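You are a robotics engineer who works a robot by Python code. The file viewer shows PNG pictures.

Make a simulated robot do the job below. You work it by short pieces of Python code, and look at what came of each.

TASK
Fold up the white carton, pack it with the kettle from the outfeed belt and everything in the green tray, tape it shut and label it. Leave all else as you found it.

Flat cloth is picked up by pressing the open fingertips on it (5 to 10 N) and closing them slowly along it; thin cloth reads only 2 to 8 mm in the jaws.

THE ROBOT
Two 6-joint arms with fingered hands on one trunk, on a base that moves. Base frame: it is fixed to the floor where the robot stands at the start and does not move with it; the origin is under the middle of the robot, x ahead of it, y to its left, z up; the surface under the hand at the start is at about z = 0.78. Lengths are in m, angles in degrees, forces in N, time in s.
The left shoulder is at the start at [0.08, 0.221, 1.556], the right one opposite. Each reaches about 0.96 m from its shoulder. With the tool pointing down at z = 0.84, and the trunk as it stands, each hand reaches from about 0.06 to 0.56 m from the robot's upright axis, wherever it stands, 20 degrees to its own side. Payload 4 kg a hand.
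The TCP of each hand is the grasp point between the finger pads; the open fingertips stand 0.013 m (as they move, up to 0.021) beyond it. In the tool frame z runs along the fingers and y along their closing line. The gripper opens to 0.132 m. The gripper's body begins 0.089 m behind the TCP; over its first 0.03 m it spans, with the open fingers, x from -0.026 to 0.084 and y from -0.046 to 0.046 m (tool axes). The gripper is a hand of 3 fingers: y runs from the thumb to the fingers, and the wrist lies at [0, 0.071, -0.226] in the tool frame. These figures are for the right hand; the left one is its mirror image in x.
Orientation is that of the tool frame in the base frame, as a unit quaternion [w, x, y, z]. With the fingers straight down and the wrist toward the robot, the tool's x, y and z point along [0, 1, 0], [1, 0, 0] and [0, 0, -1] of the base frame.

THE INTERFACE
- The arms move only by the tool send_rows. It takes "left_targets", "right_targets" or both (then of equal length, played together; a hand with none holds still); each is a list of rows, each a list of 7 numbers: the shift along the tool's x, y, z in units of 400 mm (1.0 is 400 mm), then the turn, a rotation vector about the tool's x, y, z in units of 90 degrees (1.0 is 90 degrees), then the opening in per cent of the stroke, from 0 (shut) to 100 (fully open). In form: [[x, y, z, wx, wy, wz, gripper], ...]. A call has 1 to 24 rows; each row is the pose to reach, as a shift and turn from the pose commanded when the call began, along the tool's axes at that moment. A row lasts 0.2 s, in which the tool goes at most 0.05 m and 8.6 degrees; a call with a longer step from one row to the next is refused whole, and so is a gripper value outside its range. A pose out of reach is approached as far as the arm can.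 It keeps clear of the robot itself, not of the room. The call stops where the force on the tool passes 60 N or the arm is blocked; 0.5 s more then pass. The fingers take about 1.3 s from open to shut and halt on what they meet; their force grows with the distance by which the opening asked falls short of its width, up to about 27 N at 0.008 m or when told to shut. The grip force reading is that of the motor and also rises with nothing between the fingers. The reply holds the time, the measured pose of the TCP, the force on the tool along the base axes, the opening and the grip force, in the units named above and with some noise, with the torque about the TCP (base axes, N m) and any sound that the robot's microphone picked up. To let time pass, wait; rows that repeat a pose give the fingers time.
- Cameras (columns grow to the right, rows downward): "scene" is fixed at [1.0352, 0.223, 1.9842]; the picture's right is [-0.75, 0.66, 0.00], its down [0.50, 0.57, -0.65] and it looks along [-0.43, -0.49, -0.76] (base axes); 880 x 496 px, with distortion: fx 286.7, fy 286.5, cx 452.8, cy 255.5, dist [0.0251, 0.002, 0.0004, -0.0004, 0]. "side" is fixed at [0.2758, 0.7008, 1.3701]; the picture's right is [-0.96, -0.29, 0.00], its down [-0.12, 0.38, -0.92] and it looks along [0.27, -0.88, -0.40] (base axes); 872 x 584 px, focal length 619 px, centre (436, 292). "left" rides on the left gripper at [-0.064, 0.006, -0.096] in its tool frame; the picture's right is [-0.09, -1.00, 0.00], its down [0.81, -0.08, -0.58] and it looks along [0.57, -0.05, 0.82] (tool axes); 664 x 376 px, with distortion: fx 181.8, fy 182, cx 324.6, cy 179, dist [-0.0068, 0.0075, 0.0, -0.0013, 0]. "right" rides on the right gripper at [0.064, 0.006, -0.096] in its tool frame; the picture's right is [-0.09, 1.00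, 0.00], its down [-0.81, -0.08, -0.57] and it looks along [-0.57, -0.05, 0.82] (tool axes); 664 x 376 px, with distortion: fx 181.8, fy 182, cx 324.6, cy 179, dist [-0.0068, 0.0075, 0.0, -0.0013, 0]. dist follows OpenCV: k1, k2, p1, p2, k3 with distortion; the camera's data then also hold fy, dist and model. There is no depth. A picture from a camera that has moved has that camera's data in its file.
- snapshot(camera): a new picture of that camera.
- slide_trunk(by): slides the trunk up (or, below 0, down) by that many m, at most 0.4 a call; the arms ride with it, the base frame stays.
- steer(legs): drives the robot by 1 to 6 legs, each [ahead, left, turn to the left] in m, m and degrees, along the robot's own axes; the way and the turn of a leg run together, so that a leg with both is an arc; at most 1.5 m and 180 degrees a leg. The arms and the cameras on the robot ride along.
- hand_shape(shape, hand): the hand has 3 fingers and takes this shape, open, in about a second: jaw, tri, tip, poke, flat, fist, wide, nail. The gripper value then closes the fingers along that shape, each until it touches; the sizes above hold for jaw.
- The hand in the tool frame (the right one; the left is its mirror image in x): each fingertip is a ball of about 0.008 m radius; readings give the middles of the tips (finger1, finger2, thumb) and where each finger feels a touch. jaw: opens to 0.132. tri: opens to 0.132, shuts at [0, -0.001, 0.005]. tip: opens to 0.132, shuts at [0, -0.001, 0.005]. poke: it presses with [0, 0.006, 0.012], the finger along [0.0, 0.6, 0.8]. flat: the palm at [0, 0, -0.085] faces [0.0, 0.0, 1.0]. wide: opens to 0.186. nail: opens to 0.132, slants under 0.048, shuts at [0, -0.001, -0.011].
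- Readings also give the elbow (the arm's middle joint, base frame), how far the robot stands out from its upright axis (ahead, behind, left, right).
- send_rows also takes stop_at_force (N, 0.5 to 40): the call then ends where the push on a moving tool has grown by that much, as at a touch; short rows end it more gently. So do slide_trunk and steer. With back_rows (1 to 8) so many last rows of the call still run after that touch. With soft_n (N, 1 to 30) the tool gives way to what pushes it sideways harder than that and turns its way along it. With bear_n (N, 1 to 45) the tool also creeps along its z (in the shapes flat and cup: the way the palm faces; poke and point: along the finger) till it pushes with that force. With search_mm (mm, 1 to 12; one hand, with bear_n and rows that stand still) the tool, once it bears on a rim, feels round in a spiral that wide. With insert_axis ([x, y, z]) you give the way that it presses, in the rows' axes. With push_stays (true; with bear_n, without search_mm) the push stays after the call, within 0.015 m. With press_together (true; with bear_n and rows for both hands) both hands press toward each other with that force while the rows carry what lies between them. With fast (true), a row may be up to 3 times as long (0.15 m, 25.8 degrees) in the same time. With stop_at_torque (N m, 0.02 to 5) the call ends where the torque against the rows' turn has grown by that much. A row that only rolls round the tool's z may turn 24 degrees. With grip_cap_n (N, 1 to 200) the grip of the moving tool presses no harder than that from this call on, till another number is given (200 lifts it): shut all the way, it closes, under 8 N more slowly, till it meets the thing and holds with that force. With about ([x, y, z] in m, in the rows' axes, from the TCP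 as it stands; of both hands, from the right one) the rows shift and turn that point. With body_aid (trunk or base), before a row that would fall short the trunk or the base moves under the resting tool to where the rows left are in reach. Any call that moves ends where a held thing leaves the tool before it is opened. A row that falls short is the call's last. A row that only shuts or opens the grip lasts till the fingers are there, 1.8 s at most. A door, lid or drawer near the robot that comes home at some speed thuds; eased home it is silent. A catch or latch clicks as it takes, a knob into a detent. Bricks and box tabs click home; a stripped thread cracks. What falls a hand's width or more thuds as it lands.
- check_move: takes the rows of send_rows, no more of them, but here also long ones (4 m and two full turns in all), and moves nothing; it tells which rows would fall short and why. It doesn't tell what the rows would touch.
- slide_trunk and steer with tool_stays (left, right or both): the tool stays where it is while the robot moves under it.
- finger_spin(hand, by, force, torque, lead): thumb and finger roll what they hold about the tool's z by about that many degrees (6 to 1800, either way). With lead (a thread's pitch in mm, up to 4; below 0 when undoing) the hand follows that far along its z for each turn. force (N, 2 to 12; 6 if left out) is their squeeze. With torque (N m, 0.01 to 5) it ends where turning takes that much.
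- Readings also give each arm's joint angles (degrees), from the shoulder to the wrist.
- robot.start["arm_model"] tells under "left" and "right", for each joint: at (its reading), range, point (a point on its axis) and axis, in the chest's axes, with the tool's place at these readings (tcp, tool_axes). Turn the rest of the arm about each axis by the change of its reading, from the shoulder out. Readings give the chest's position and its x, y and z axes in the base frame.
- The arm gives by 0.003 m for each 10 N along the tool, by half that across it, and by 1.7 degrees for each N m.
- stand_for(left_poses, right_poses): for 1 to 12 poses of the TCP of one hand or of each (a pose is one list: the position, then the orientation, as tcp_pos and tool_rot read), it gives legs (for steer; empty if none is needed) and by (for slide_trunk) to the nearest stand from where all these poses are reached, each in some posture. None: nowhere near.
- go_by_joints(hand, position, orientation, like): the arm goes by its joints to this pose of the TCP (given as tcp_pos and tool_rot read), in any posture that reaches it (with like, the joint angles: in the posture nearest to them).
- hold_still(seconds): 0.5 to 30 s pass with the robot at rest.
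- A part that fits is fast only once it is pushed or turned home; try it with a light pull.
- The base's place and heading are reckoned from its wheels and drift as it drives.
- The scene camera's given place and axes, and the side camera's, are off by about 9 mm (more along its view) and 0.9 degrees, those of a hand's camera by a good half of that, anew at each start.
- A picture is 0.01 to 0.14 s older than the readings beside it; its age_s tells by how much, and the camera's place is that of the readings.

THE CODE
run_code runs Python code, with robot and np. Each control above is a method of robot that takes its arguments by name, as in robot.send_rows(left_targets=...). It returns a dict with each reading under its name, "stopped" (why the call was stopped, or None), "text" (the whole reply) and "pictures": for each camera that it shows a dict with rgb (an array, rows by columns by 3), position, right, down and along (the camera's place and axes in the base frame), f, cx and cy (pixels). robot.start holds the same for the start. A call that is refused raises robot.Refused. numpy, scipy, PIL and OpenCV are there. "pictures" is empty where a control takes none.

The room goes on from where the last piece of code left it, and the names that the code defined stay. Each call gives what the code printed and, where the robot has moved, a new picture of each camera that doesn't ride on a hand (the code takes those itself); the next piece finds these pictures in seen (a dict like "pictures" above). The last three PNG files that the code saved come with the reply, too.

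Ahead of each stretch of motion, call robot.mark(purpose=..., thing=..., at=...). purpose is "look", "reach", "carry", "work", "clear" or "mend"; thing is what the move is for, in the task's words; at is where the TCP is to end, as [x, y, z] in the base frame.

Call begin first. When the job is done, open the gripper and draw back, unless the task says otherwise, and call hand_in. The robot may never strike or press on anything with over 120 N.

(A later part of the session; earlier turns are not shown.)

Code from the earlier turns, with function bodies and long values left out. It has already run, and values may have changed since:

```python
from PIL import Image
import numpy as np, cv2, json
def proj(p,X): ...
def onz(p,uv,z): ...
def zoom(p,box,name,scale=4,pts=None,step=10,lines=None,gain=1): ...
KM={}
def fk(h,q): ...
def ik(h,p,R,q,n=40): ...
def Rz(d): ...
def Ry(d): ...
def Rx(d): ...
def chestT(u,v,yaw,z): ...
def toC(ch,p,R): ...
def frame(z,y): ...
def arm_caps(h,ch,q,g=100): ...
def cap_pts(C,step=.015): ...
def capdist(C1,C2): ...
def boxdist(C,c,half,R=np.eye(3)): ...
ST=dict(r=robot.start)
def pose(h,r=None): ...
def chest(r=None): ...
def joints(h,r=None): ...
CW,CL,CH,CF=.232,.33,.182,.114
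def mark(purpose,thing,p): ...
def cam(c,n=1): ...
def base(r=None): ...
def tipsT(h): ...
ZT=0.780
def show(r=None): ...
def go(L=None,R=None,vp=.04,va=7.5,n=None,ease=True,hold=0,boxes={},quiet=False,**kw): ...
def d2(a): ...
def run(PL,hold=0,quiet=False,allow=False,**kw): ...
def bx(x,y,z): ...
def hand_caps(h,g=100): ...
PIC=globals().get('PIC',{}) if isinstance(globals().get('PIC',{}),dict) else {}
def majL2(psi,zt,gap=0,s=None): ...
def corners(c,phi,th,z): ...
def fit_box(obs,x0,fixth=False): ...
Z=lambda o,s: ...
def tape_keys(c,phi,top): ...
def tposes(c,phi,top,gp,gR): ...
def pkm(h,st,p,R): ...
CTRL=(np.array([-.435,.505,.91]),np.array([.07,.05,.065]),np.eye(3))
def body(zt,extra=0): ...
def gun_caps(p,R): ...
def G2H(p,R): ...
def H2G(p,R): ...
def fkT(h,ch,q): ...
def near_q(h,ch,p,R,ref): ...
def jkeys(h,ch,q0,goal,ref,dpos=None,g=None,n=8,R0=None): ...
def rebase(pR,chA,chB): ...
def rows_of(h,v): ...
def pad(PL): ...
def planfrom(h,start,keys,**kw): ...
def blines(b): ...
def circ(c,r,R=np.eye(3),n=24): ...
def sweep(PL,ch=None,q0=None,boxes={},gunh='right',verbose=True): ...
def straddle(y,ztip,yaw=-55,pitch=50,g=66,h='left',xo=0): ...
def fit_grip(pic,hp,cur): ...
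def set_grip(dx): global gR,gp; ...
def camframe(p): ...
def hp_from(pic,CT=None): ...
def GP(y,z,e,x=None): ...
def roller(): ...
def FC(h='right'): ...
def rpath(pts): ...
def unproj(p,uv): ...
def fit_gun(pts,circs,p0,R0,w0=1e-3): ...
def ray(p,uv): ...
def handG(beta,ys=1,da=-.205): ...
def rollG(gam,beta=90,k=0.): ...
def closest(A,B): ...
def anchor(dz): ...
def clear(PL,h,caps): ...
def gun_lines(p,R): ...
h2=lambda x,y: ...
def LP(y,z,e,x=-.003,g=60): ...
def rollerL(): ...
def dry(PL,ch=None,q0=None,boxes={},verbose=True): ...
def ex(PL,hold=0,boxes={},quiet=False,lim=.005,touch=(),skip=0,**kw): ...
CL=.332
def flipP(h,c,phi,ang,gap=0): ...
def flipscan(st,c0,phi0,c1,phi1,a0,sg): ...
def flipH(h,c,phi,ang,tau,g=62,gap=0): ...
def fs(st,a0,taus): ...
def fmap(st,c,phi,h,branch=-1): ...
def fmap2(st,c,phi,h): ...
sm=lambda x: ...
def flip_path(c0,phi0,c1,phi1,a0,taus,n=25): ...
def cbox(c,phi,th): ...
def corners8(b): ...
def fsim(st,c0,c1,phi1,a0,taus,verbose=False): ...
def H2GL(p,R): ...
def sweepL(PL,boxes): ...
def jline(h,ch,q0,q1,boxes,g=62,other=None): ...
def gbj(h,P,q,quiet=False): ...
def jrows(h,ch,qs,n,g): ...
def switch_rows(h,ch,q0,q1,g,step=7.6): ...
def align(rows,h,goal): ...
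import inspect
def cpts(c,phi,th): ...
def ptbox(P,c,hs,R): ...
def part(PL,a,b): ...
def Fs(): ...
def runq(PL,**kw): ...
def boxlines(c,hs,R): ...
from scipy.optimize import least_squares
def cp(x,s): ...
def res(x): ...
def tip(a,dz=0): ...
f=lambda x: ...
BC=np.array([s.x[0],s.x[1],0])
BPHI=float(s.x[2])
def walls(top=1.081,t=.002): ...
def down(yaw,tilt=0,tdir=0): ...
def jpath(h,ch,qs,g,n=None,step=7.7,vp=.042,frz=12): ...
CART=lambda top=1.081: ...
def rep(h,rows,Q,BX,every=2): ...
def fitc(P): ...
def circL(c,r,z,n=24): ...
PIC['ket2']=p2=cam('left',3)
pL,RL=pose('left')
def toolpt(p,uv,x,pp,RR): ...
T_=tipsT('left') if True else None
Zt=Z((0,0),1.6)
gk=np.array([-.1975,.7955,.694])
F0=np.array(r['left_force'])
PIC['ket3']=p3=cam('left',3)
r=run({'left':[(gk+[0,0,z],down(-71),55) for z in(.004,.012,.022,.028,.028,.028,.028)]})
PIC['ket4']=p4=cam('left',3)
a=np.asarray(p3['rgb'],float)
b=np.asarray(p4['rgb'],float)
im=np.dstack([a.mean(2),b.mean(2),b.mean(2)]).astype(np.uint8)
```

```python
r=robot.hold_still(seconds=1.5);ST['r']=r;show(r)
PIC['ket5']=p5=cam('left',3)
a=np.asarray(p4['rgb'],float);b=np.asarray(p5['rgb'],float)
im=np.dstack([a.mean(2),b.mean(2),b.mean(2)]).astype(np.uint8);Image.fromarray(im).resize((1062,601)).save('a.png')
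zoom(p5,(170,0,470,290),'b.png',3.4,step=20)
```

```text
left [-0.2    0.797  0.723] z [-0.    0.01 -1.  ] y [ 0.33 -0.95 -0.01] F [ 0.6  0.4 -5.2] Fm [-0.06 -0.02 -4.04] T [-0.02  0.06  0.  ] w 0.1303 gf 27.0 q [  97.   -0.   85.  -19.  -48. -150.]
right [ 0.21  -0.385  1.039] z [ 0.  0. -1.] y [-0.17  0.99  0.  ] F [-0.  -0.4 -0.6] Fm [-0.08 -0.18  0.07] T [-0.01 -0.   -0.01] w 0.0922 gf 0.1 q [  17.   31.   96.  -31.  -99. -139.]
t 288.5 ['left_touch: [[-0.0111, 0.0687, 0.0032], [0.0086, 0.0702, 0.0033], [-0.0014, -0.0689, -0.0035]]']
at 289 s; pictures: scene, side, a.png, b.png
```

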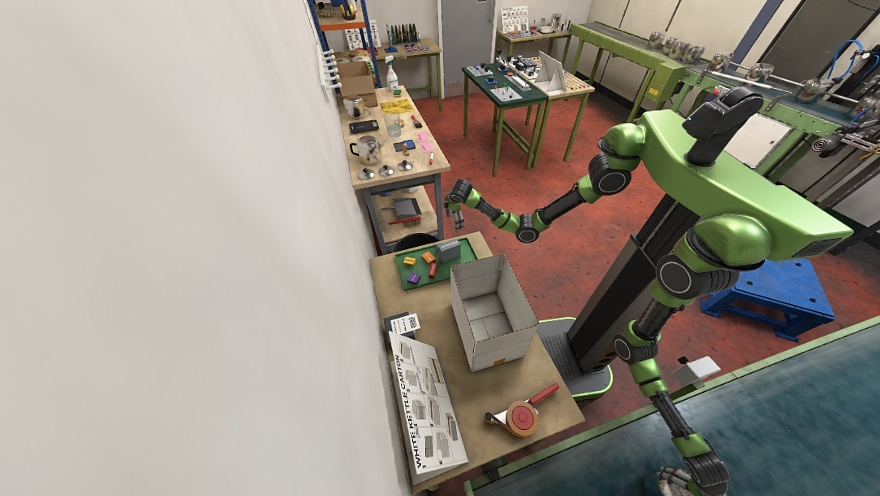

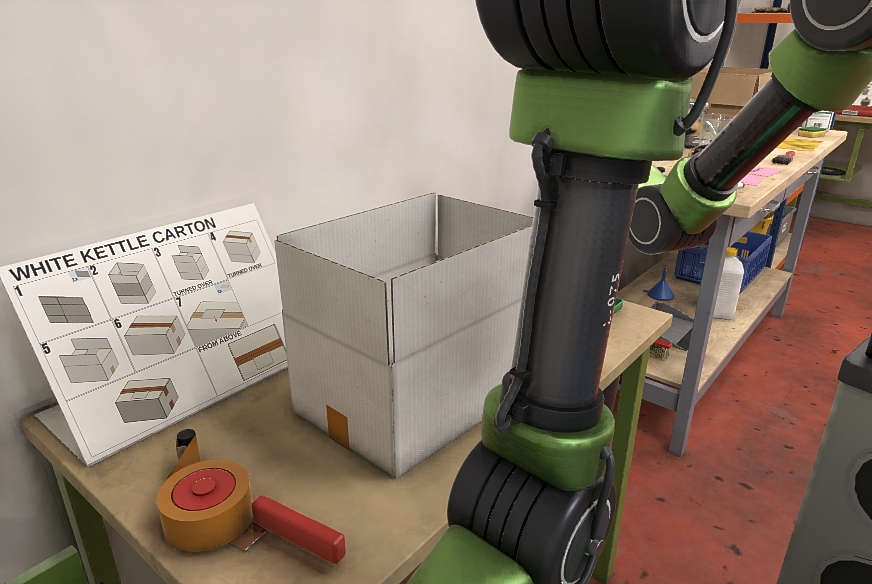

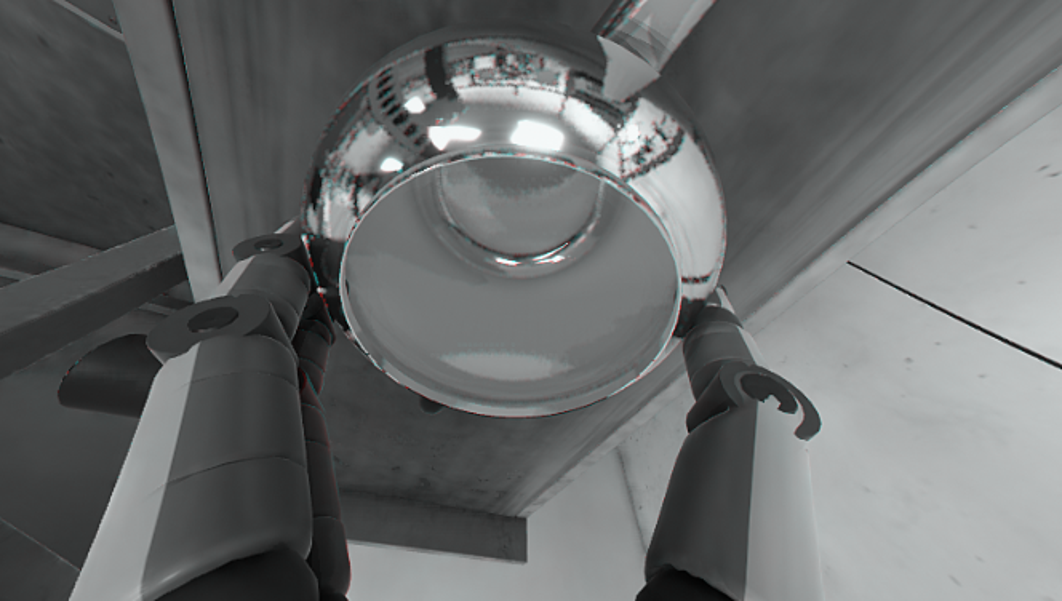

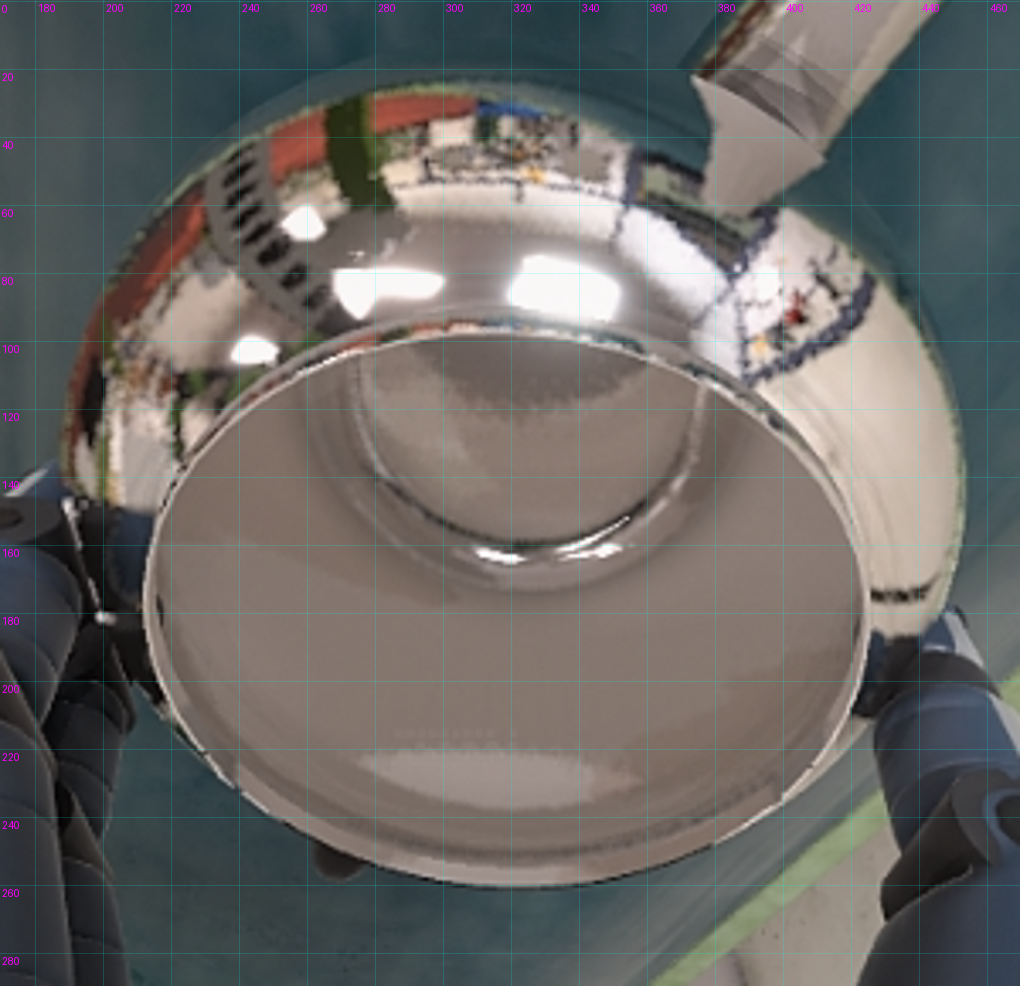

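```python
PIC['tray2']=pt=cam('right',6);PIC['trayS']=ps=cam('scene',6)
zoom(pt,(265,70,425,230),'a.png',6.5,step=10,gain=1.2)
zoom(PIC['tray1'],(455,110,605,270),'b.png',6.5,step=10,gain=1.1)
zoom(ps,(392,232,482,295),'c.png',11,step=10,gain=1.1)
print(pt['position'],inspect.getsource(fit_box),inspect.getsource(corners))
```

```text
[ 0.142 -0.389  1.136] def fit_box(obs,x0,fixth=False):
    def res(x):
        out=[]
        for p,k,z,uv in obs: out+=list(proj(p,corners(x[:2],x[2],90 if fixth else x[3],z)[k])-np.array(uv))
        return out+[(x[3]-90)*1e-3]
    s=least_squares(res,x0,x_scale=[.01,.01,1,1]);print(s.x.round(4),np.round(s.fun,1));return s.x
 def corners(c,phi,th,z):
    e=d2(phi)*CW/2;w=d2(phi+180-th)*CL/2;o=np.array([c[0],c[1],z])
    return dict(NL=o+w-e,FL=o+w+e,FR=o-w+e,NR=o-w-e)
at 289 s; pictures: a.png, b.png, c.png
```

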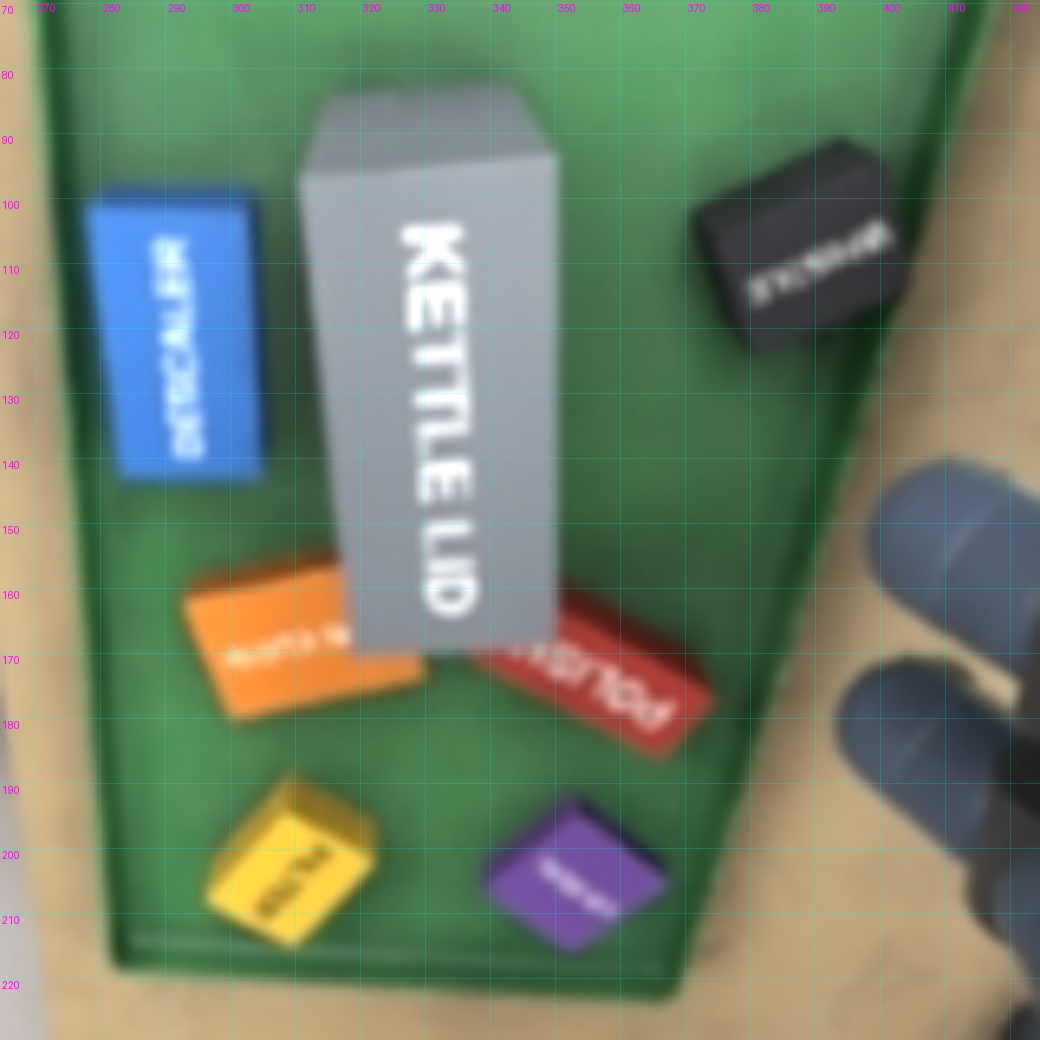

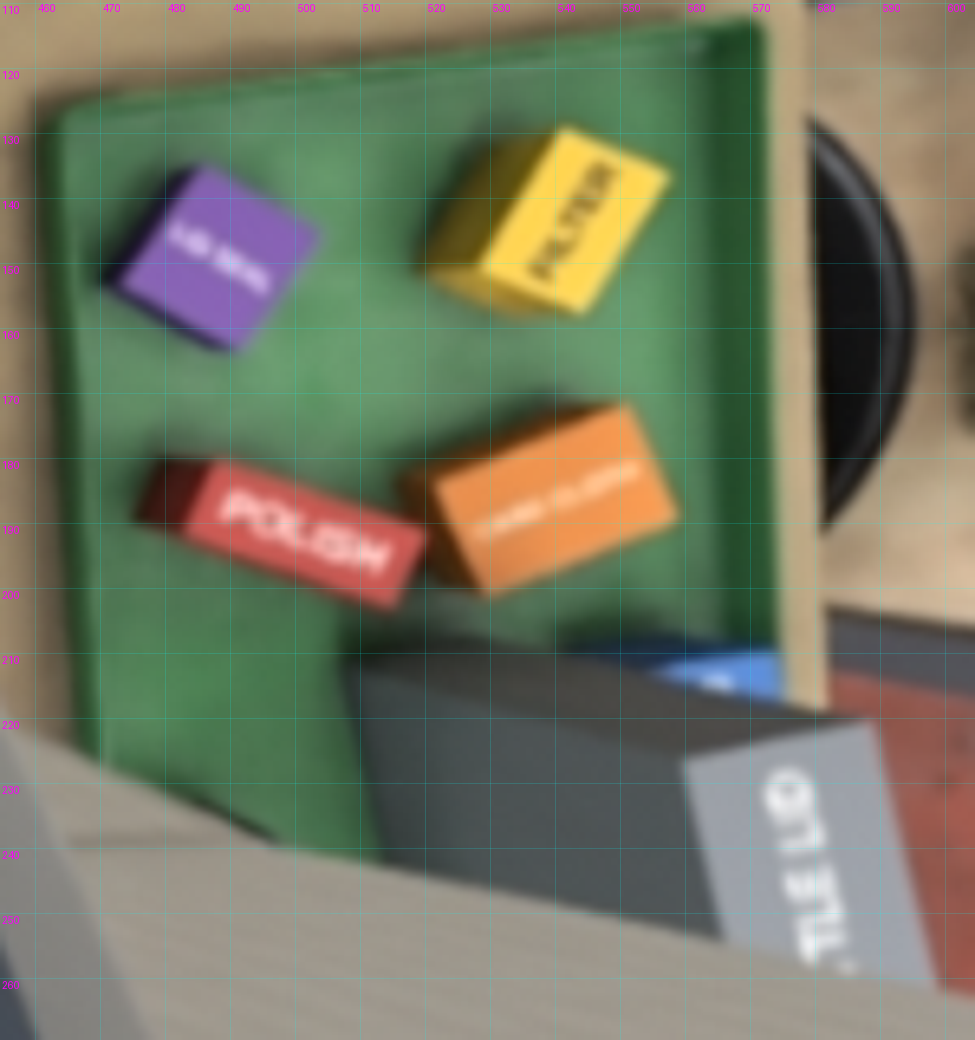

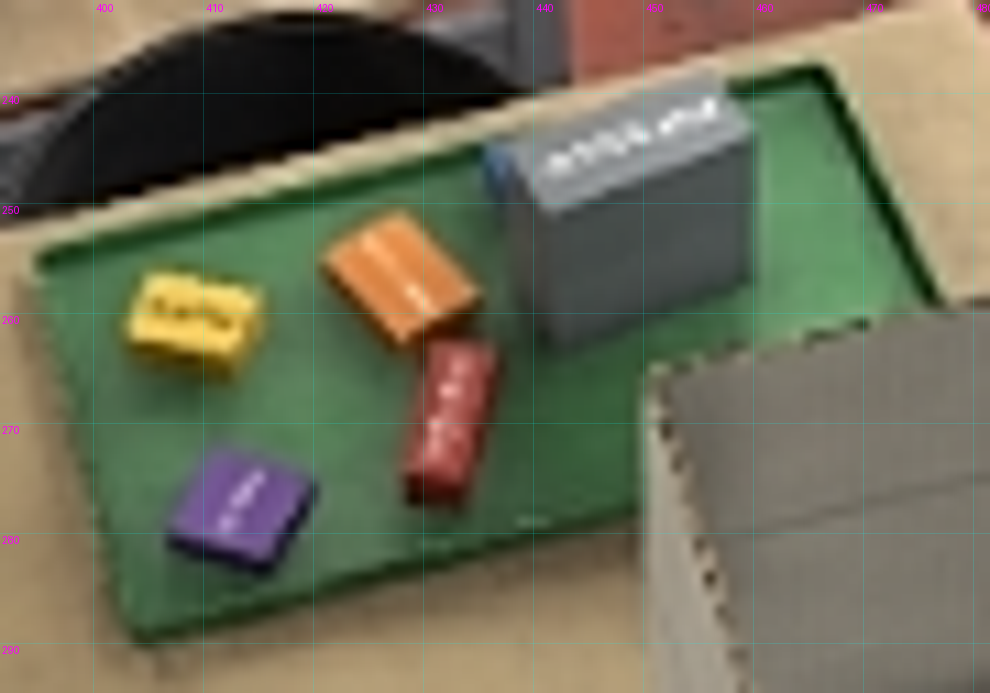

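```python
ZA=Z((265,70),6.5);ZB=Z((455,110),6.5);ZC=Z((392,232),11);pB=PIC['tray1']
O={'gray':dict(A=([(299,177),(559,153),(559,648),(354,653)],[(328,93),(512,80)]),B=([(683,761),(873,720)],[(340,660)]),C=([(505,135),(720,72),(757,135),(545,212)],[(553,350),(755,280)]),x=[.235,-.385,5,.11,.05,.11]),
'blue':dict(A=([(84,207),(248,205),(264,481),(119,481)],[(105,187),(256,187)]),B=([(775,650),(645,672)],[]),x=[.24,-.45,10,.08,.045,.03]),
'black':dict(A=([(712,240),(878,165),(915,285),(748,357)],[(690,210),(842,137)]),x=[.21,-.28,80,.05,.035,.03]),
'orange':dict(A=([(183,600),(234,720),(428,678)],[(190,580)]),B=([(434,485),(628,402),(680,517),(490,599)],[(395,478)]),x=[.345,-.41,88,.07,.045,.02]),
'red':dict(A=([(716,697),(660,760),(470,655)],[(700,660)]),B=([(222,457),(430,535),(395,611),(184,533)],[(133,520),(165,455)]),x=[.345,-.32,50,.08,.03,.03]),
'yellow':dict(A=([(290,812),(378,857),(295,950),(204,903)],[(292,772),(372,815),(208,862)]),B=([(565,126),(671,175),(582,315),(478,266)],[(415,272),(510,315)]),x=[.45,-.42,-40,.055,.04,.03]),
'purple':dict(A=([(576,812),(670,882),(572,953),(484,884)],[(576,790)]),B=([(205,162),(323,235),(238,352),(120,280)],[(100,280)]),x=[.45,-.30,50,.055,.055,.015])}
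ZF=ZT+.004
def bcorn(x,top,zf=ZF): 
    return np.array([np.array([x[0],x[1],zf+(x[5] if top else 0)])+d2(x[2])*a*x[3]/2+d2(x[2]+90)*b*x[4]/2 for a,b in[(1,1),(1,-1),(-1,-1),(-1,1)]])
names=list(O)
def resI(v):
    off=v[-4:-1];zf=v[-1];out=[*(off/.004*.5),(zf-ZF)/.002]
    for i,n in enumerate(names):
        x=v[6*i:6*i+6]
        for key,pp,Zf in(('A',pt,ZA),('B',pB,ZB),('C',ps,ZC)):
            if key not in O[n]: continue
            for top,L in zip((1,0),O[n][key]):
                U=proj(pp,bcorn(x,top,zf)+(off if key=='B' else 0))
                for uv in L:
                    e=U-np.array(Zf(*uv));out+=list(e[np.argmin((e**2).sum(1))]*(.6 if key=='C' else 1))
    return np.array(out)
v0=np.r_[np.concatenate([O[n]['x'] for n in names]),0,0,0,ZF]
s=least_squares(resI,v0,x_scale=np.r_[np.tile([.01,.01,5,.01,.01,.01],7),[.01]*4]);print(np.sqrt((s.fun**2).mean()),s.x[-4:].round(4))
IT={n:s.x[6*i:6*i+6].copy() for i,n in enumerate(names)};ZF=s.x[-1]
for n in IT: print(n,[round(float(a),4) for a in IT[n]])
def ibox(x,zf=None): return (np.array([x[0],x[1],(ZF if zf is None else zf)+x[5]/2]),np.array(x[3:6])/2,Rz(x[2]))
ls=sum([boxlines(*ibox(x)) for x in IT.values()],[])
zoom(pt,(265,70,425,230),'a.png',6,step=0,gain=1.3,lines=ls)
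zoom(ps,(392,232,482,295),'c.png',11,step=0,gain=1.1,lines=ls)
Zt=Z((0,0),1.6)
print([onz(pt,Zt(*uv),.80).round(3) for uv in[(428,20),(688,44),(590,358),(451,351)]])
print([onz(ps,ZC(*uv),.80).round(3) for uv in[(825,62),(130,645),(33,255)]])
```

```text
0.3578225085822654 [-0.001 -0.005  0.001  0.786]
gray [0.2387, -0.3691, 8.6869, 0.1088, 0.0492, 0.1074]
blue [0.2511, -0.4374, 4.525, 0.0742, 0.0418, 0.0283]
black [0.2138, -0.2722, 30.221, 0.0335, 0.0434, 0.0321]
orange [0.3483, -0.3998, 109.3664, 0.0689, 0.0484, 0.0163]
red [0.349, -0.3049, 61.8224, 0.0796, 0.0296, 0.0264]
yellow [0.4508, -0.4024, -32.623, 0.0557, 0.0394, 0.0228]
purple [0.4538, -0.2923, 50.9274, 0.0521, 0.0506, 0.0126]
[array([ 0.104, -0.47 ,  0.8  ]), array([ 0.102, -0.241,  0.8  ]), array([ 0.514, -0.24 ,  0.8  ]), array([ 0.514, -0.475,  0.8  ])]
[array([ 0.1  , -0.476,  0.8  ]), array([ 0.518, -0.238,  0.8  ]), array([ 0.516, -0.479,  0.8  ])]
at 289 s; pictures: a.png, c.png
```

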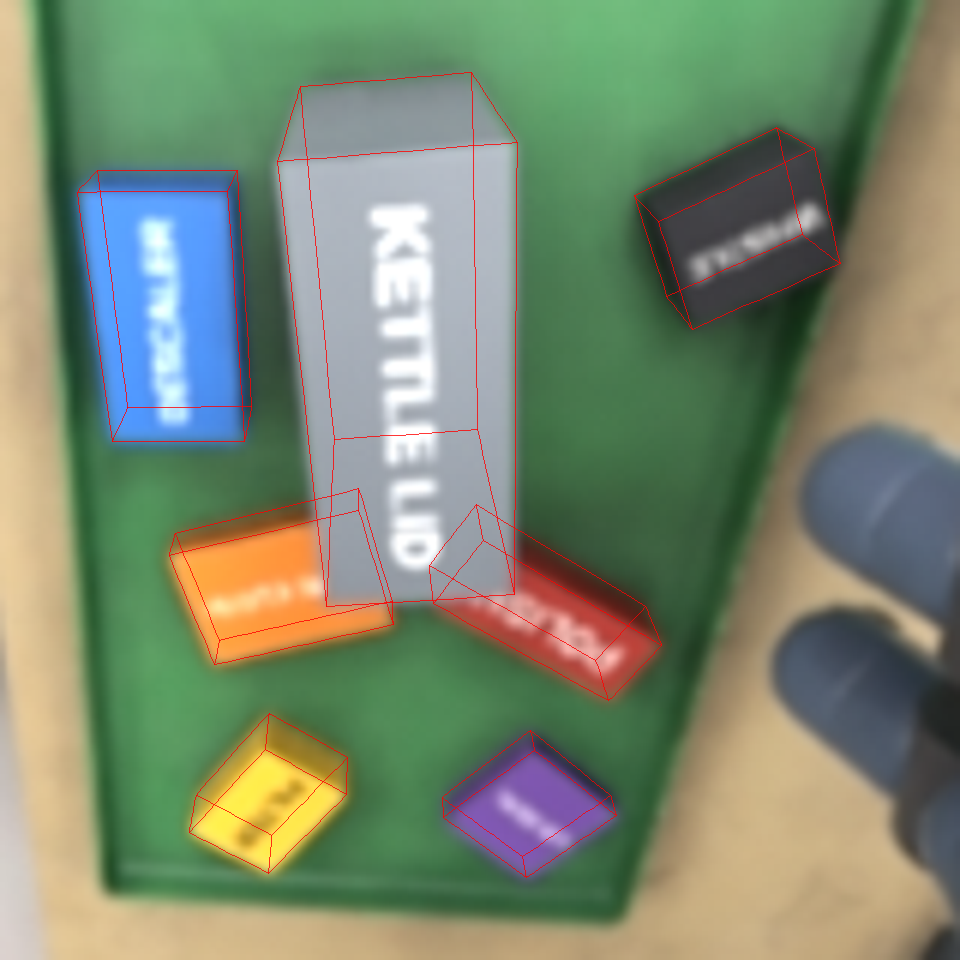

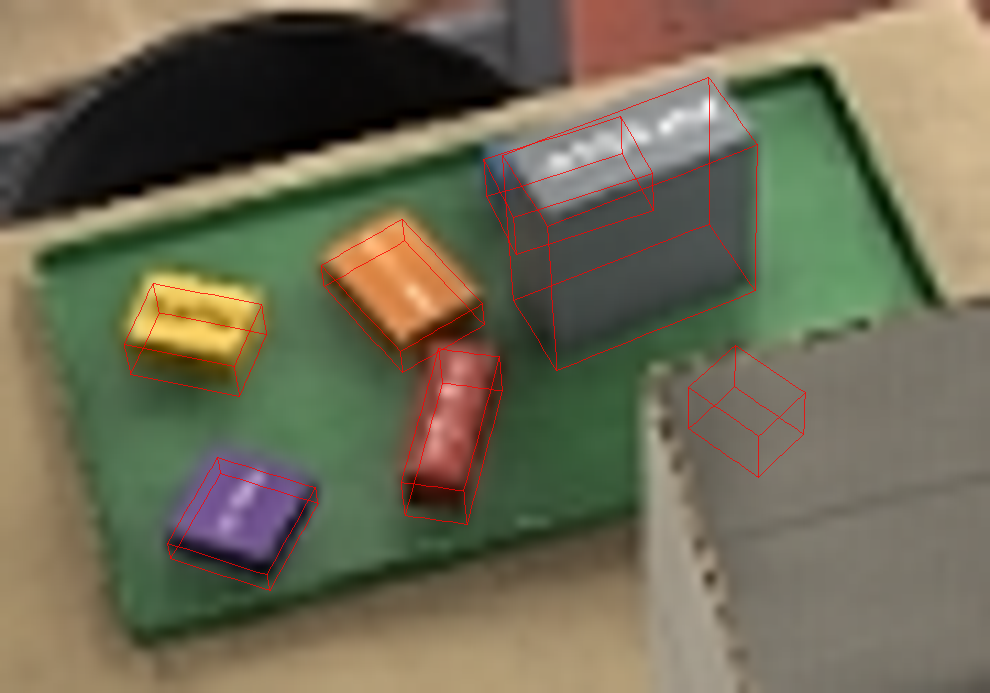

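```python
def kcaps(p,R):
    "kettle as capsules, from the hand pose (upright)"
    psi=np.degrees(np.arctan2(R[1,1],R[0,1]));sp=d2(psi-111.5);Zv=np.array([0,0,1.]);c=np.array(p)
    C=[(c-Zv*.02,c-Zv*.045,.077)]+[(c+d2(a)*.06-Zv*.10,c+d2(a+45)*.06-Zv*.10,.016) for a in range(0,360,45)]
    C+=[(c+sp*.075-Zv*.02,c+sp*.122+Zv*.03,.011),(c-sp*.07,c-sp*.118-Zv*.01,.009),(c-sp*.118-Zv*.01,c-sp*.118-Zv*.07,.009),(c-sp*.118-Zv*.07,c-sp*.07-Zv*.09,.009)]
    return C
W=walls();ch=chestT(*base(),1.585)
def wd(C): 
    d={k:boxdist(C,*w) for k,w in W.items()};k=min(d,key=d.get);return k,round(d[k],3)
for psi in(170,185,200,215,230,245,260):
  for X,Y in((0,.04),(.015,.045)):
    R=down(psi);out=[]
    for z in(1.225,1.05,.903):
        q,e=ik('left',*toC(ch,bx(X,Y,z),R),np.radians([-25,10,90,-30,-70,-120]));out.append((np.degrees(q).round(0).astype(int).tolist(),round(e,3),wd(arm_caps('left',ch,q,115))))
    print(psi,X,Y,out[0],out[1][2],out[2],'kettle',wd(kcaps(bx(X,Y,.903),R)))
print(np.degrees(KM['left']['lim']).round(0).tolist(),np.degrees(KM['right']['lim']).round(0).tolist())
ps=PIC['trayS'];zoom(ps,(520,190,720,410),'a.png',4.5,step=10,gain=2.0)
```

```text
170 0 0.04 ([-24, 17, 118, -15, -97, -163], np.float64(0.0), ('wn', 0.133)) ('wn', 0.018) ([-24, 7, 74, -22, -46, -145], np.float64(0.0), ('wn', 0.004)) kettle ('wl', 0.003)
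170 0.015 0.045 ([-23, 18, 116, -14, -96, -164], np.float64(0.0), ('wf', 0.131)) ('wf', 0.005) ([-23, 8, 72, -21, -45, -147], np.float64(0.0), ('wf', 0.005)) kettle ('wl', -0.002)
185 0 0.04 ([-27, 18, 116, -26, -101, -151], np.float64(0.0), ('wn', 0.133)) ('wn', 0.018) ([-27, 8, 72, -32, -53, -125], np.float64(0.0), ('wn', 0.003)) kettle ('wl', -0.008)
185 0.015 0.045 ([-25, 19, 114, -25, -100, -152], np.float64(0.0), ('wf', 0.131)) ('wf', 0.005) ([-25, 10, 70, -31, -52, -127], np.float64(0.0), ('wf', 0.005)) kettle ('wl', -0.013)
200 0 0.04 ([-28, 20, 113, -35, -106, -140], np.float64(0.0), ('wn', 0.134)) ('wn', 0.021) ([-28, 11, 69, -38, -62, -109], np.float64(0.0), ('wn', 0.005)) kettle ('wl', -0.011)
200 0.015 0.045 ([-27, 21, 111, -34, -105, -140], np.float64(0.0), ('wf', 0.132)) ('wf', 0.011) ([-27, 12, 67, -38, -61, -110], np.float64(0.0), ('wf', 0.011)) kettle ('wl', -0.011)
215 0 0.04 ([-29, 22, 110, -42, -112, -129], np.float64(0.0), ('wn', 0.136)) ('wn', 0.03) ([-29, 14, 65, -41, -72, -95], np.float64(0.0), ('wn', 0.012)) kettle ('wl', -0.006)
215 0.015 0.045 ([-28, 23, 108, -41, -111, -129], np.float64(0.0), ('wf', 0.134)) ('wf', 0.023) ([-28, 16, 63, -41, -70, -96], np.float64(0.0), ('wn', 0.02)) kettle ('wl', -0.011)
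230 0 0.04 ([-29, 24, 106, -47, -115, -119], np.float64(0.019), ('wf', 0.143)) ('wn', 0.044) ([-29, 17, 60, -41, -80, -82], np.float64(0.0), ('wn', 0.02)) kettle ('wl', 0.008)
230 0.015 0.045 ([-28, 25, 104, -47, -115, -119], np.float64(0.013), ('wf', 0.139)) ('wf', 0.038) ([-28, 19, 58, -41, -79, -83], np.float64(0.0), ('wn', 0.025)) kettle ('wl', 0.003)
245 0 0.04 ([-30, 27, 102, -52, -115, -109], np.float64(0.051), ('wf', 0.152)) ('wl', 0.035) ([-29, 21, 55, -38, -88, -70], np.float64(0.0), ('wn', 0.025)) kettle ('wn', 0.012)
245 0.015 0.045 ([-28, 28, 100, -51, -115, -109], np.float64(0.045), ('wf', 0.148)) ('wl', 0.03) ([-28, 23, 52, -39, -86, -71], np.float64(0.0), ('wl', 0.03)) kettle ('wf', 0.002)
260 0 0.04 ([-30, 30, 98, -54, -115, -98], np.float64(0.085), ('wf', 0.161)) ('wl', 0.032) ([-28, 25, 49, -34, -95, -58], np.float64(0.0), ('wn', 0.022)) kettle ('wn', -0.007)
260 0.015 0.045 ([-28, 31, 96, -53, -115, -98], np.float64(0.078), ('wf', 0.155)) ('wl', 0.025) ([-27, 27, 45, -35, -93, -58], np.float64(0.0), ('wl', 0.025)) kettle ('wf', -0.01)
[[-107.0, 107.0], [-66.0, 124.0], [2.0, 146.0], [-164.0, 164.0], [-115.0, 115.0], [-172.0, 172.0]] [[-107.0, 107.0], [-66.0, 124.0], [2.0, 146.0], [-164.0, 164.0], [-115.0, 115.0], [-172.0, 172.0]]
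at 289 s; pictures: a.png
```

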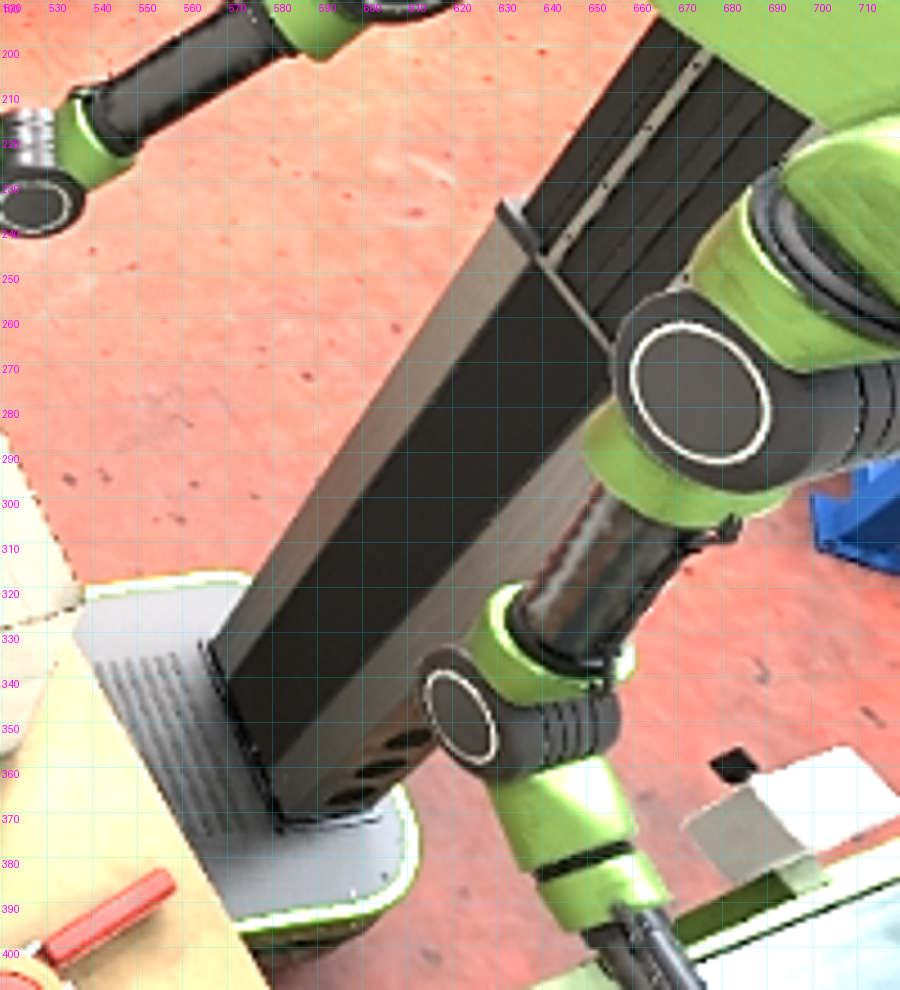

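```python
Zq=Z((520,190),4.5);b=base()
def inbase(P): return (Rz(-b[2])@(P-np.array([b[0],b[1],0]))).round(3)
for z in(.15,.2,.25): print(z,[inbase(onz(ps,Zq(*uv),z)).tolist() for uv in[(205,648),(278,828),(375,820),(418,850),(240,575)]])
for z in(.9,1.0,1.05): print(z,[inbase(onz(ps,Zq(*uv),z)).tolist() for uv in[(497,207),(535,258)]])
print(fk('right',np.zeros(6))[2])
print(np.degrees(joints('right')).round(0))
import time
t0=time.time();q=ik('right',*toC(chest(),np.array([.2,-.3,.9]),down(100)),joints('right'));print(time.time()-t0)
t0=time.time();C=arm_caps('right',chest(),joints('right'));boxdist(C,*W['wn']);print(time.time()-t0)
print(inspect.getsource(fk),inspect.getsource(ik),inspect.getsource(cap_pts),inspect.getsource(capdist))
```

```text
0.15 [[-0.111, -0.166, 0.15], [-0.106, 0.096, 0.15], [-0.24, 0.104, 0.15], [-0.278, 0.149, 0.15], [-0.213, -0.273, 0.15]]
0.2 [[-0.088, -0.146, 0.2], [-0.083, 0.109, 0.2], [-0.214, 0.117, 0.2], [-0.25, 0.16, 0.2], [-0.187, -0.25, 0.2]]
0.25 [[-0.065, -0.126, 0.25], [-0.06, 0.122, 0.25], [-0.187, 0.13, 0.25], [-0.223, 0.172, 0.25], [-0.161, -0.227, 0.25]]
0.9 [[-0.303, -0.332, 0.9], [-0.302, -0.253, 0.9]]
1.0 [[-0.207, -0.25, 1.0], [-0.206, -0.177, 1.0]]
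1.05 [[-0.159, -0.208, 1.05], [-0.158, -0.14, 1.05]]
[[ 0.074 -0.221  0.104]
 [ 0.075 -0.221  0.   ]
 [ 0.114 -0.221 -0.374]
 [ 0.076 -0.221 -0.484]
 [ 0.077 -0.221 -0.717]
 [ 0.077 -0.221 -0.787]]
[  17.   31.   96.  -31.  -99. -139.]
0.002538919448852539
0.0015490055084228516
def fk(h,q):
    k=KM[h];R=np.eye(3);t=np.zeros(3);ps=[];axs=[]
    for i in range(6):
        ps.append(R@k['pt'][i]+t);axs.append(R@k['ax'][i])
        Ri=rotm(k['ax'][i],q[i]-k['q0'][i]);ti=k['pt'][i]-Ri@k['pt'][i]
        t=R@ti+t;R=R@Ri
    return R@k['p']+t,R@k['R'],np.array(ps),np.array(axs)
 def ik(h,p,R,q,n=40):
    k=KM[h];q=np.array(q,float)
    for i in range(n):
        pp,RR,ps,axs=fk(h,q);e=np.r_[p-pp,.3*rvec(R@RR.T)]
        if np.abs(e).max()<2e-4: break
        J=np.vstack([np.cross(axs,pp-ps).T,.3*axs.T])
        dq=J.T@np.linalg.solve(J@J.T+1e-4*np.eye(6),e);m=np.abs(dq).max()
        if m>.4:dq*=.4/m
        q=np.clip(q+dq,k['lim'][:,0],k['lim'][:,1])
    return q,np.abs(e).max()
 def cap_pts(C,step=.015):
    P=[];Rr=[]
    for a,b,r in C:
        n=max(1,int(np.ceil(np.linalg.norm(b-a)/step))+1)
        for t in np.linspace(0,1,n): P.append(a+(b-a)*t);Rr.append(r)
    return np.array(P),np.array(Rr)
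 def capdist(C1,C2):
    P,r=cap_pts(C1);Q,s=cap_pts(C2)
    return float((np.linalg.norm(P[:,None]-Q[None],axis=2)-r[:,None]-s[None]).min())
at 289 s; pictures: none, as the robot has not moved
```

```python
from functools import lru_cache
@lru_cache(None)
def HP(h,g): return cap_pts(hand_caps(h,g),.01)
def handP(h,p,R,g):
    P,r=HP(h,int(round(g)));return p+P@R.T,r
def armP(h,ch,q):
    p,R,ps_,axs=fk(h,q);W_=lambda x:ch[0]+ch[1]@x
    return cap_pts([(W_(ps_[4]-axs[4]*.012),W_(ps_[4]+axs[4]*.012),.052),(W_(ps_[4]),W_(ps_[3]),.044),(W_(ps_[3]),W_(ps_[2]),.052),(W_(ps_[2]-axs[2]*.015),W_(ps_[2]+axs[2]*.015),.064)],.015)
def sdb(P,r,b):
    d=np.abs((P-b[0])@b[2])-b[1];return float((np.linalg.norm(np.maximum(d,0),axis=1)+np.minimum(d.max(1),0)-r).min())
ZI=ZT+.009
PROF=np.array([(.074,0),(.074,.09),(.072,.11),(.068,.124),(.06,.136),(.052,.143),(0,.143)])
def sdk(P,r,kc,kaz):
    rr=np.linalg.norm(P[:,:2]-kc[:2],axis=1);X=np.c_[rr,P[:,2]-ZI];D=[];ins=np.ones(len(P),bool)
    for a,b in zip(PROF[:-1],PROF[1:]):
        e=b-a;t=np.clip((X-a)@e/(e@e),0,1);D.append(np.linalg.norm(X-a-t[:,None]*e,axis=1));ins&=((X-a)@np.array([e[1],-e[0]])<0)
    D=np.min(D,0)*np.where(ins,-1,1)-r;sp=d2(kaz);Zv=np.array([0,0,1.]);c=np.array([kc[0],kc[1],ZI])
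    Q,s_=cap_pts([(c+sp*.075+Zv*.095,c+sp*.122+Zv*.145,.011),(c-sp*.07+Zv*.115,c-sp*.118+Zv*.105,.009),(c-sp*.118+Zv*.105,c-sp*.118+Zv*.04,.009),(c-sp*.118+Zv*.04,c-sp*.07+Zv*.02,.009)],.015)
    return min(D.min(),(np.linalg.norm(P[:,None]-Q[None],axis=2)-r[:,None]-s_[None]).min())
def gof(w): return (w+.0)/1.32*1000
def grasp(x,zb,k,beta,gam,dz=None):
    "item x=(u,v,yaw,L,W,H) standing on zb; k: closing line at yaw+90k; beta about the closing line, gam about tool x"
    R=frame([0,0,-1],d2(x[2]+90*k))@Ry(beta)@Rx(gam);w=x[3] if k%2==0 else x[4];g=gof(w+.012)
    hw=w/2+.008;T=np.array([[.012,hw,.007],[-.012,hw,.007],[0,-hw,.007]])@R.T
    z=max(zb+.0105-T[:,2].min(),zb+x[5]-(.008 if x[5]<.05 else .018)-T[:,2].max())
    m=R@np.array([0,0,.007]);top=z+T[:,2].max()-(zb+x[5])
    return np.array([x[0]-m[0],x[1]-m[1],z]),R,g,top
def inC(x,X,Y,yaw): 
    p=bx(X,Y,0);return np.array([p[0],p[1],BPHI+yaw,*x[3:6]])
KPOS=bx(0,.055,0);KAZ=BPHI+135
def hclear(x,zb,k,beta,gam,others):
    p,R,g,top=grasp(x,zb,k,beta,gam);P,r=handP('right',p,R,g);Pw=p+R@np.array([0,.071,-.226])
    P=np.vstack([P,Pw]);r=np.r_[r,.06]
    return min([sdb(P,r,w) for w in W.values()]+[sdk(P,r,KPOS,KAZ)]+[sdb(P,r,o) for o in others]),top
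def best_hand(x,zb,others,bs=(-25,-15,0,15,25),gs=(-12,0,12),ks=range(4)):
    o=[]
    for k in ks:
        for be in bs:
            for ga in gs:
                c,top=hclear(x,zb,k,be,ga,others)
                if top<-.003:o.append((round(c,3),k,be,ga))
    return sorted(o,reverse=True)[:5]
for pos in[(.06,-.10,90),(.07,-.1,90),(-.08,-.075,90),(-.06,-.09,90),(.025,-.13,0),(-.025,-.13,0)]:
    x=inC(IT['gray'],*pos);P=np.vstack([bcorn(x,0,ZI+.03),bcorn(x,1,ZI)])
    print(pos,'item-kettle',round(sdk(np.vstack([np.linspace(P[i],P[(i+1)%4],8) for i in range(4)]),np.zeros(32),KPOS,KAZ),3),best_hand(x,ZI,[],gs=(-25,-12,0,12,25)))
```

```text
(0.06, -0.1, 90) item-kettle 0.011 [(0.005, 3, 0, -25), (np.float64(0.001), 3, -15, -25), (-0.006, 1, 25, 12), (-0.006, 1, 15, 12), (-0.008, 2, 25, -25)]
(0.07, -0.1, 90) item-kettle 0.011 [(-0.001, 3, 0, -25), (-0.001, 3, -15, -25), (np.float64(-0.009), 2, 25, -25), (-0.011, 2, 0, -12), (-0.011, 1, 25, 12)]
(-0.08, -0.075, 90) item-kettle 0.02 [(0.004, 2, -15, -12), (np.float64(0.002), 2, -15, -25), (np.float64(-0.0), 2, -25, -12), (0.0, 0, 25, 0), (-0.0, 0, 25, -12)]
(-0.06, -0.09, 90) item-kettle 0.023 [(0.009, 1, 15, -25), (np.float64(0.0), 1, 25, -25), (np.float64(-0.003), 2, -15, -25), (np.float64(-0.004), 0, 25, 12), (-0.004, 0, 15, 12)]
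(0.025, -0.13, 0) item-kettle 0.069 [(0.004, 0, -15, -12), (0.003, 0, -15, -25), (np.float64(0.001), 0, -25, -12), (0.0, 2, 25, 0), (-0.0, 2, 25, -12)]
(-0.025, -0.13, 0) item-kettle 0.086 [(0.006, 0, -25, 0), (0.004, 0, -15, 0), (0.001, 0, -15, -12), (0.001, 0, -25, -12), (-0.0, 2, 25, -12)]
at 289 s; pictures: none, as the robot has not moved
```

```python
def grasp(x,zb,k,beta,gam,off=0):
    R0=frame([0,0,-1],d2(x[2]+90*k));R=R0@Ry(beta)@Rx(gam);w=x[3] if k%2==0 else x[4];g=gof(w+.011)
    hw=w/2+.008;T=np.array([[.012,hw,.007],[-.012,hw,.007],[0,-hw,.007]])@R.T
    z=max(zb+.0105-T[:,2].min(),zb+x[5]-(.008 if x[5]<.05 else .014)-T[:,2].max())
    m=R@np.array([0,0,.007])-R0[:,0]*off;top=z+T[:,2].max()-(zb+x[5])
    return np.array([x[0]-m[0],x[1]-m[1],z]),R,g,top
def hclear(x,zb,gp_,others):
    p,R,g,top=grasp(x,zb,*gp_);P,r=handP('right',p,R,g);Pw=p+R@np.array([0,.071,-.226])
    P=np.vstack([P,Pw]);r=np.r_[r,.06]
    Pc=(P-np.array([BC[0],BC[1],0]))@Rz(BPHI);m=P[:,2]-r<1.085
    cw=np.minimum(CW/2-.004-np.abs(Pc[m,0]),CL/2-.004-np.abs(Pc[m,1]))-r[m]
    return min([cw.min(),sdk(P,r,KPOS,KAZ)]+[sdb(P,r,o) for o in others]),top
def best_hand(x,zb,others,bs=(-20,-10,0,10,20),gs=(-10,0,10),n=3):
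    o=[]
    for k in range(4):
        l=x[4] if k%2==0 else x[3];om=max(l/2-.02,0)
        for off in({-om,0,om}):
          for be in bs:
            for ga in gs:
                c,top=hclear(x,zb,(k,be,ga,off),others)
                if top<-.003:o.append((round(float(c),3),k,be,ga,round(float(off),3)))
    return sorted(o,reverse=True)[:n]
KPOS=bx(0,.06,0);KAZ=BPHI+138
for gpos,spots in[((-.062,-.095,90),[(.07,-.10,0),(.01,-.10,90),(.075,-.10,90),(.04,-.065,0),(.04,-.13,0)]),((.06,-.10,90),[(-.07,-.09,0),(-.005,-.09,90),(-.07,-.09,90),(-.04,-.05,0),(-.04,-.125,0)]),((.02,-.132,0),[(-.065,-.06,90),(0.0,-.06,90),(.03,-.065,0),(-.06,-.05,0)]),((-.02,-.132,0),[(-.06,-.06,90),(0.01,-.06,90),(.05,-.07,0),(-.05,-.05,0)])]:
    xg=inC(IT['gray'],*gpos);print('GRAY',gpos,best_hand(xg,ZI,[],bs=(-25,-15,0,15,25),gs=(-25,-12,0,12,25)))
    for sp in spots: print('   ',sp,best_hand(inC(IT['blue'],*sp),ZI,[ibox(xg,ZI)]))
```

```text
GRAY (-0.062, -0.095, 90) [(0.007, 1, 25, -25, 0.0), (0.007, 1, 15, -25, 0.0), (0.007, 1, 15, -25, -0.034)]
    (0.07, -0.1, 0) [(0.004, 1, -10, 10, 0.0), (-0.001, 1, 0, 10, 0.017), (-0.002, 1, 0, 0, 0.017)]
    (0.01, -0.1, 90) [(-0.001, 1, 20, -10, 0.017), (-0.002, 1, 10, -10, -0.017), (-0.003, 1, 20, -10, 0.0)]
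    (0.075, -0.1, 90) [(-0.007, 0, -10, 0, 0.001), (-0.007, 0, -10, 0, 0.0), (-0.007, 0, -10, 0, -0.001)]
    (0.04, -0.065, 0) [(0.003, 2, 0, 0, 0.001), (0.003, 2, 0, 0, 0.0), (0.003, 2, 0, 0, -0.001)]
    (0.04, -0.13, 0) [(-0.01, 2, 20, 0, -0.001), (-0.011, 2, 20, 0, 0.0), (-0.012, 2, 20, 0, 0.001)]
GRAY (0.06, -0.1, 90) [(0.009, 3, 0, -25, 0.034), (0.008, 3, -25, -25, -0.034), (0.007, 3, -15, -25, 0.0)]
    (-0.07, -0.09, 0) [(-0.001, 1, 20, 0, 0.0), (-0.001, 1, 20, -10, 0.0), (-0.002, 1, 20, 10, 0.0)]
    (-0.005, -0.09, 90) [(0.003, 0, 0, 0, 0.001), (0.003, 0, 0, 0, 0.0), (0.003, 0, 0, 0, -0.001)]
    (-0.07, -0.09, 90) [(0.0, 0, 20, 0, -0.001), (-0.001, 0, 20, 0, 0.0), (-0.002, 0, 20, 0, 0.001)]
    (-0.04, -0.05, 0) [(-0.006, 0, 10, 0, -0.001), (-0.007, 0, 10, 0, 0.0), (-0.008, 1, 20, -10, 0.017)]
    (-0.04, -0.125, 0) [(0.0, 0, -10, 0, 0.001), (-0.001, 0, -10, 0, 0.0), (-0.002, 0, -10, 0, -0.001)]
GRAY (0.02, -0.132, 0) [(0.011, 0, -25, -12, -0.005), (0.008, 0, -25, -12, 0.0), (0.007, 0, -15, -12, 0.005)]
    (-0.065, -0.06, 90) [(-0.007, 3, 0, 10, -0.017), (-0.008, 3, 10, 10, 0.0), (-0.01, 0, 20, 0, 0.001)]
    (0.0, -0.06, 90) [(-0.005, 1, 0, -10, 0.017), (-0.005, 1, 0, -10, 0.0), (-0.007, 3, 10, -10, 0.0)]
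    (0.03, -0.065, 0) [(0.003, 2, 0, 0, 0.001), (0.002, 2, 0, 0, 0.0), (0.001, 2, 0, 0, -0.001)]
    (-0.06, -0.05, 0) [(-0.005, 3, -10, -10, -0.017), (-0.007, 1, 20, -10, 0.0), (-0.008, 3, 0, -10, 0.0)]
GRAY (-0.02, -0.132, 0) [(0.006, 0, -15, -12, 0.005), (0.006, 0, -25, -12, 0.005), (0.006, 0, -25, -12, 0.0)]
    (-0.06, -0.06, 90) [(-0.008, 3, 10, 10, 0.0), (-0.008, 3, 0, 10, -0.017), (-0.012, 3, 10, 0, 0.017)]
    (0.01, -0.06, 90) [(-0.004, 1, 0, -10, 0.0), (-0.005, 1, 0, -10, 0.017), (-0.008, 3, 10, -10, 0.0)]
    (0.05, -0.07, 0) [(0.002, 1, 0, 0, 0.0), (0.0, 1, 0, -10, 0.0), (-0.001, 1, 0, 10, 0.0)]
    (-0.05, -0.05, 0) [(-0.007, 0, 10, 0, 0.001), (-0.007, 0, 10, 0, 0.0), (-0.007, 0, 10, 0, -0.001)]
at 289 s; pictures: none, as the robot has not moved
```

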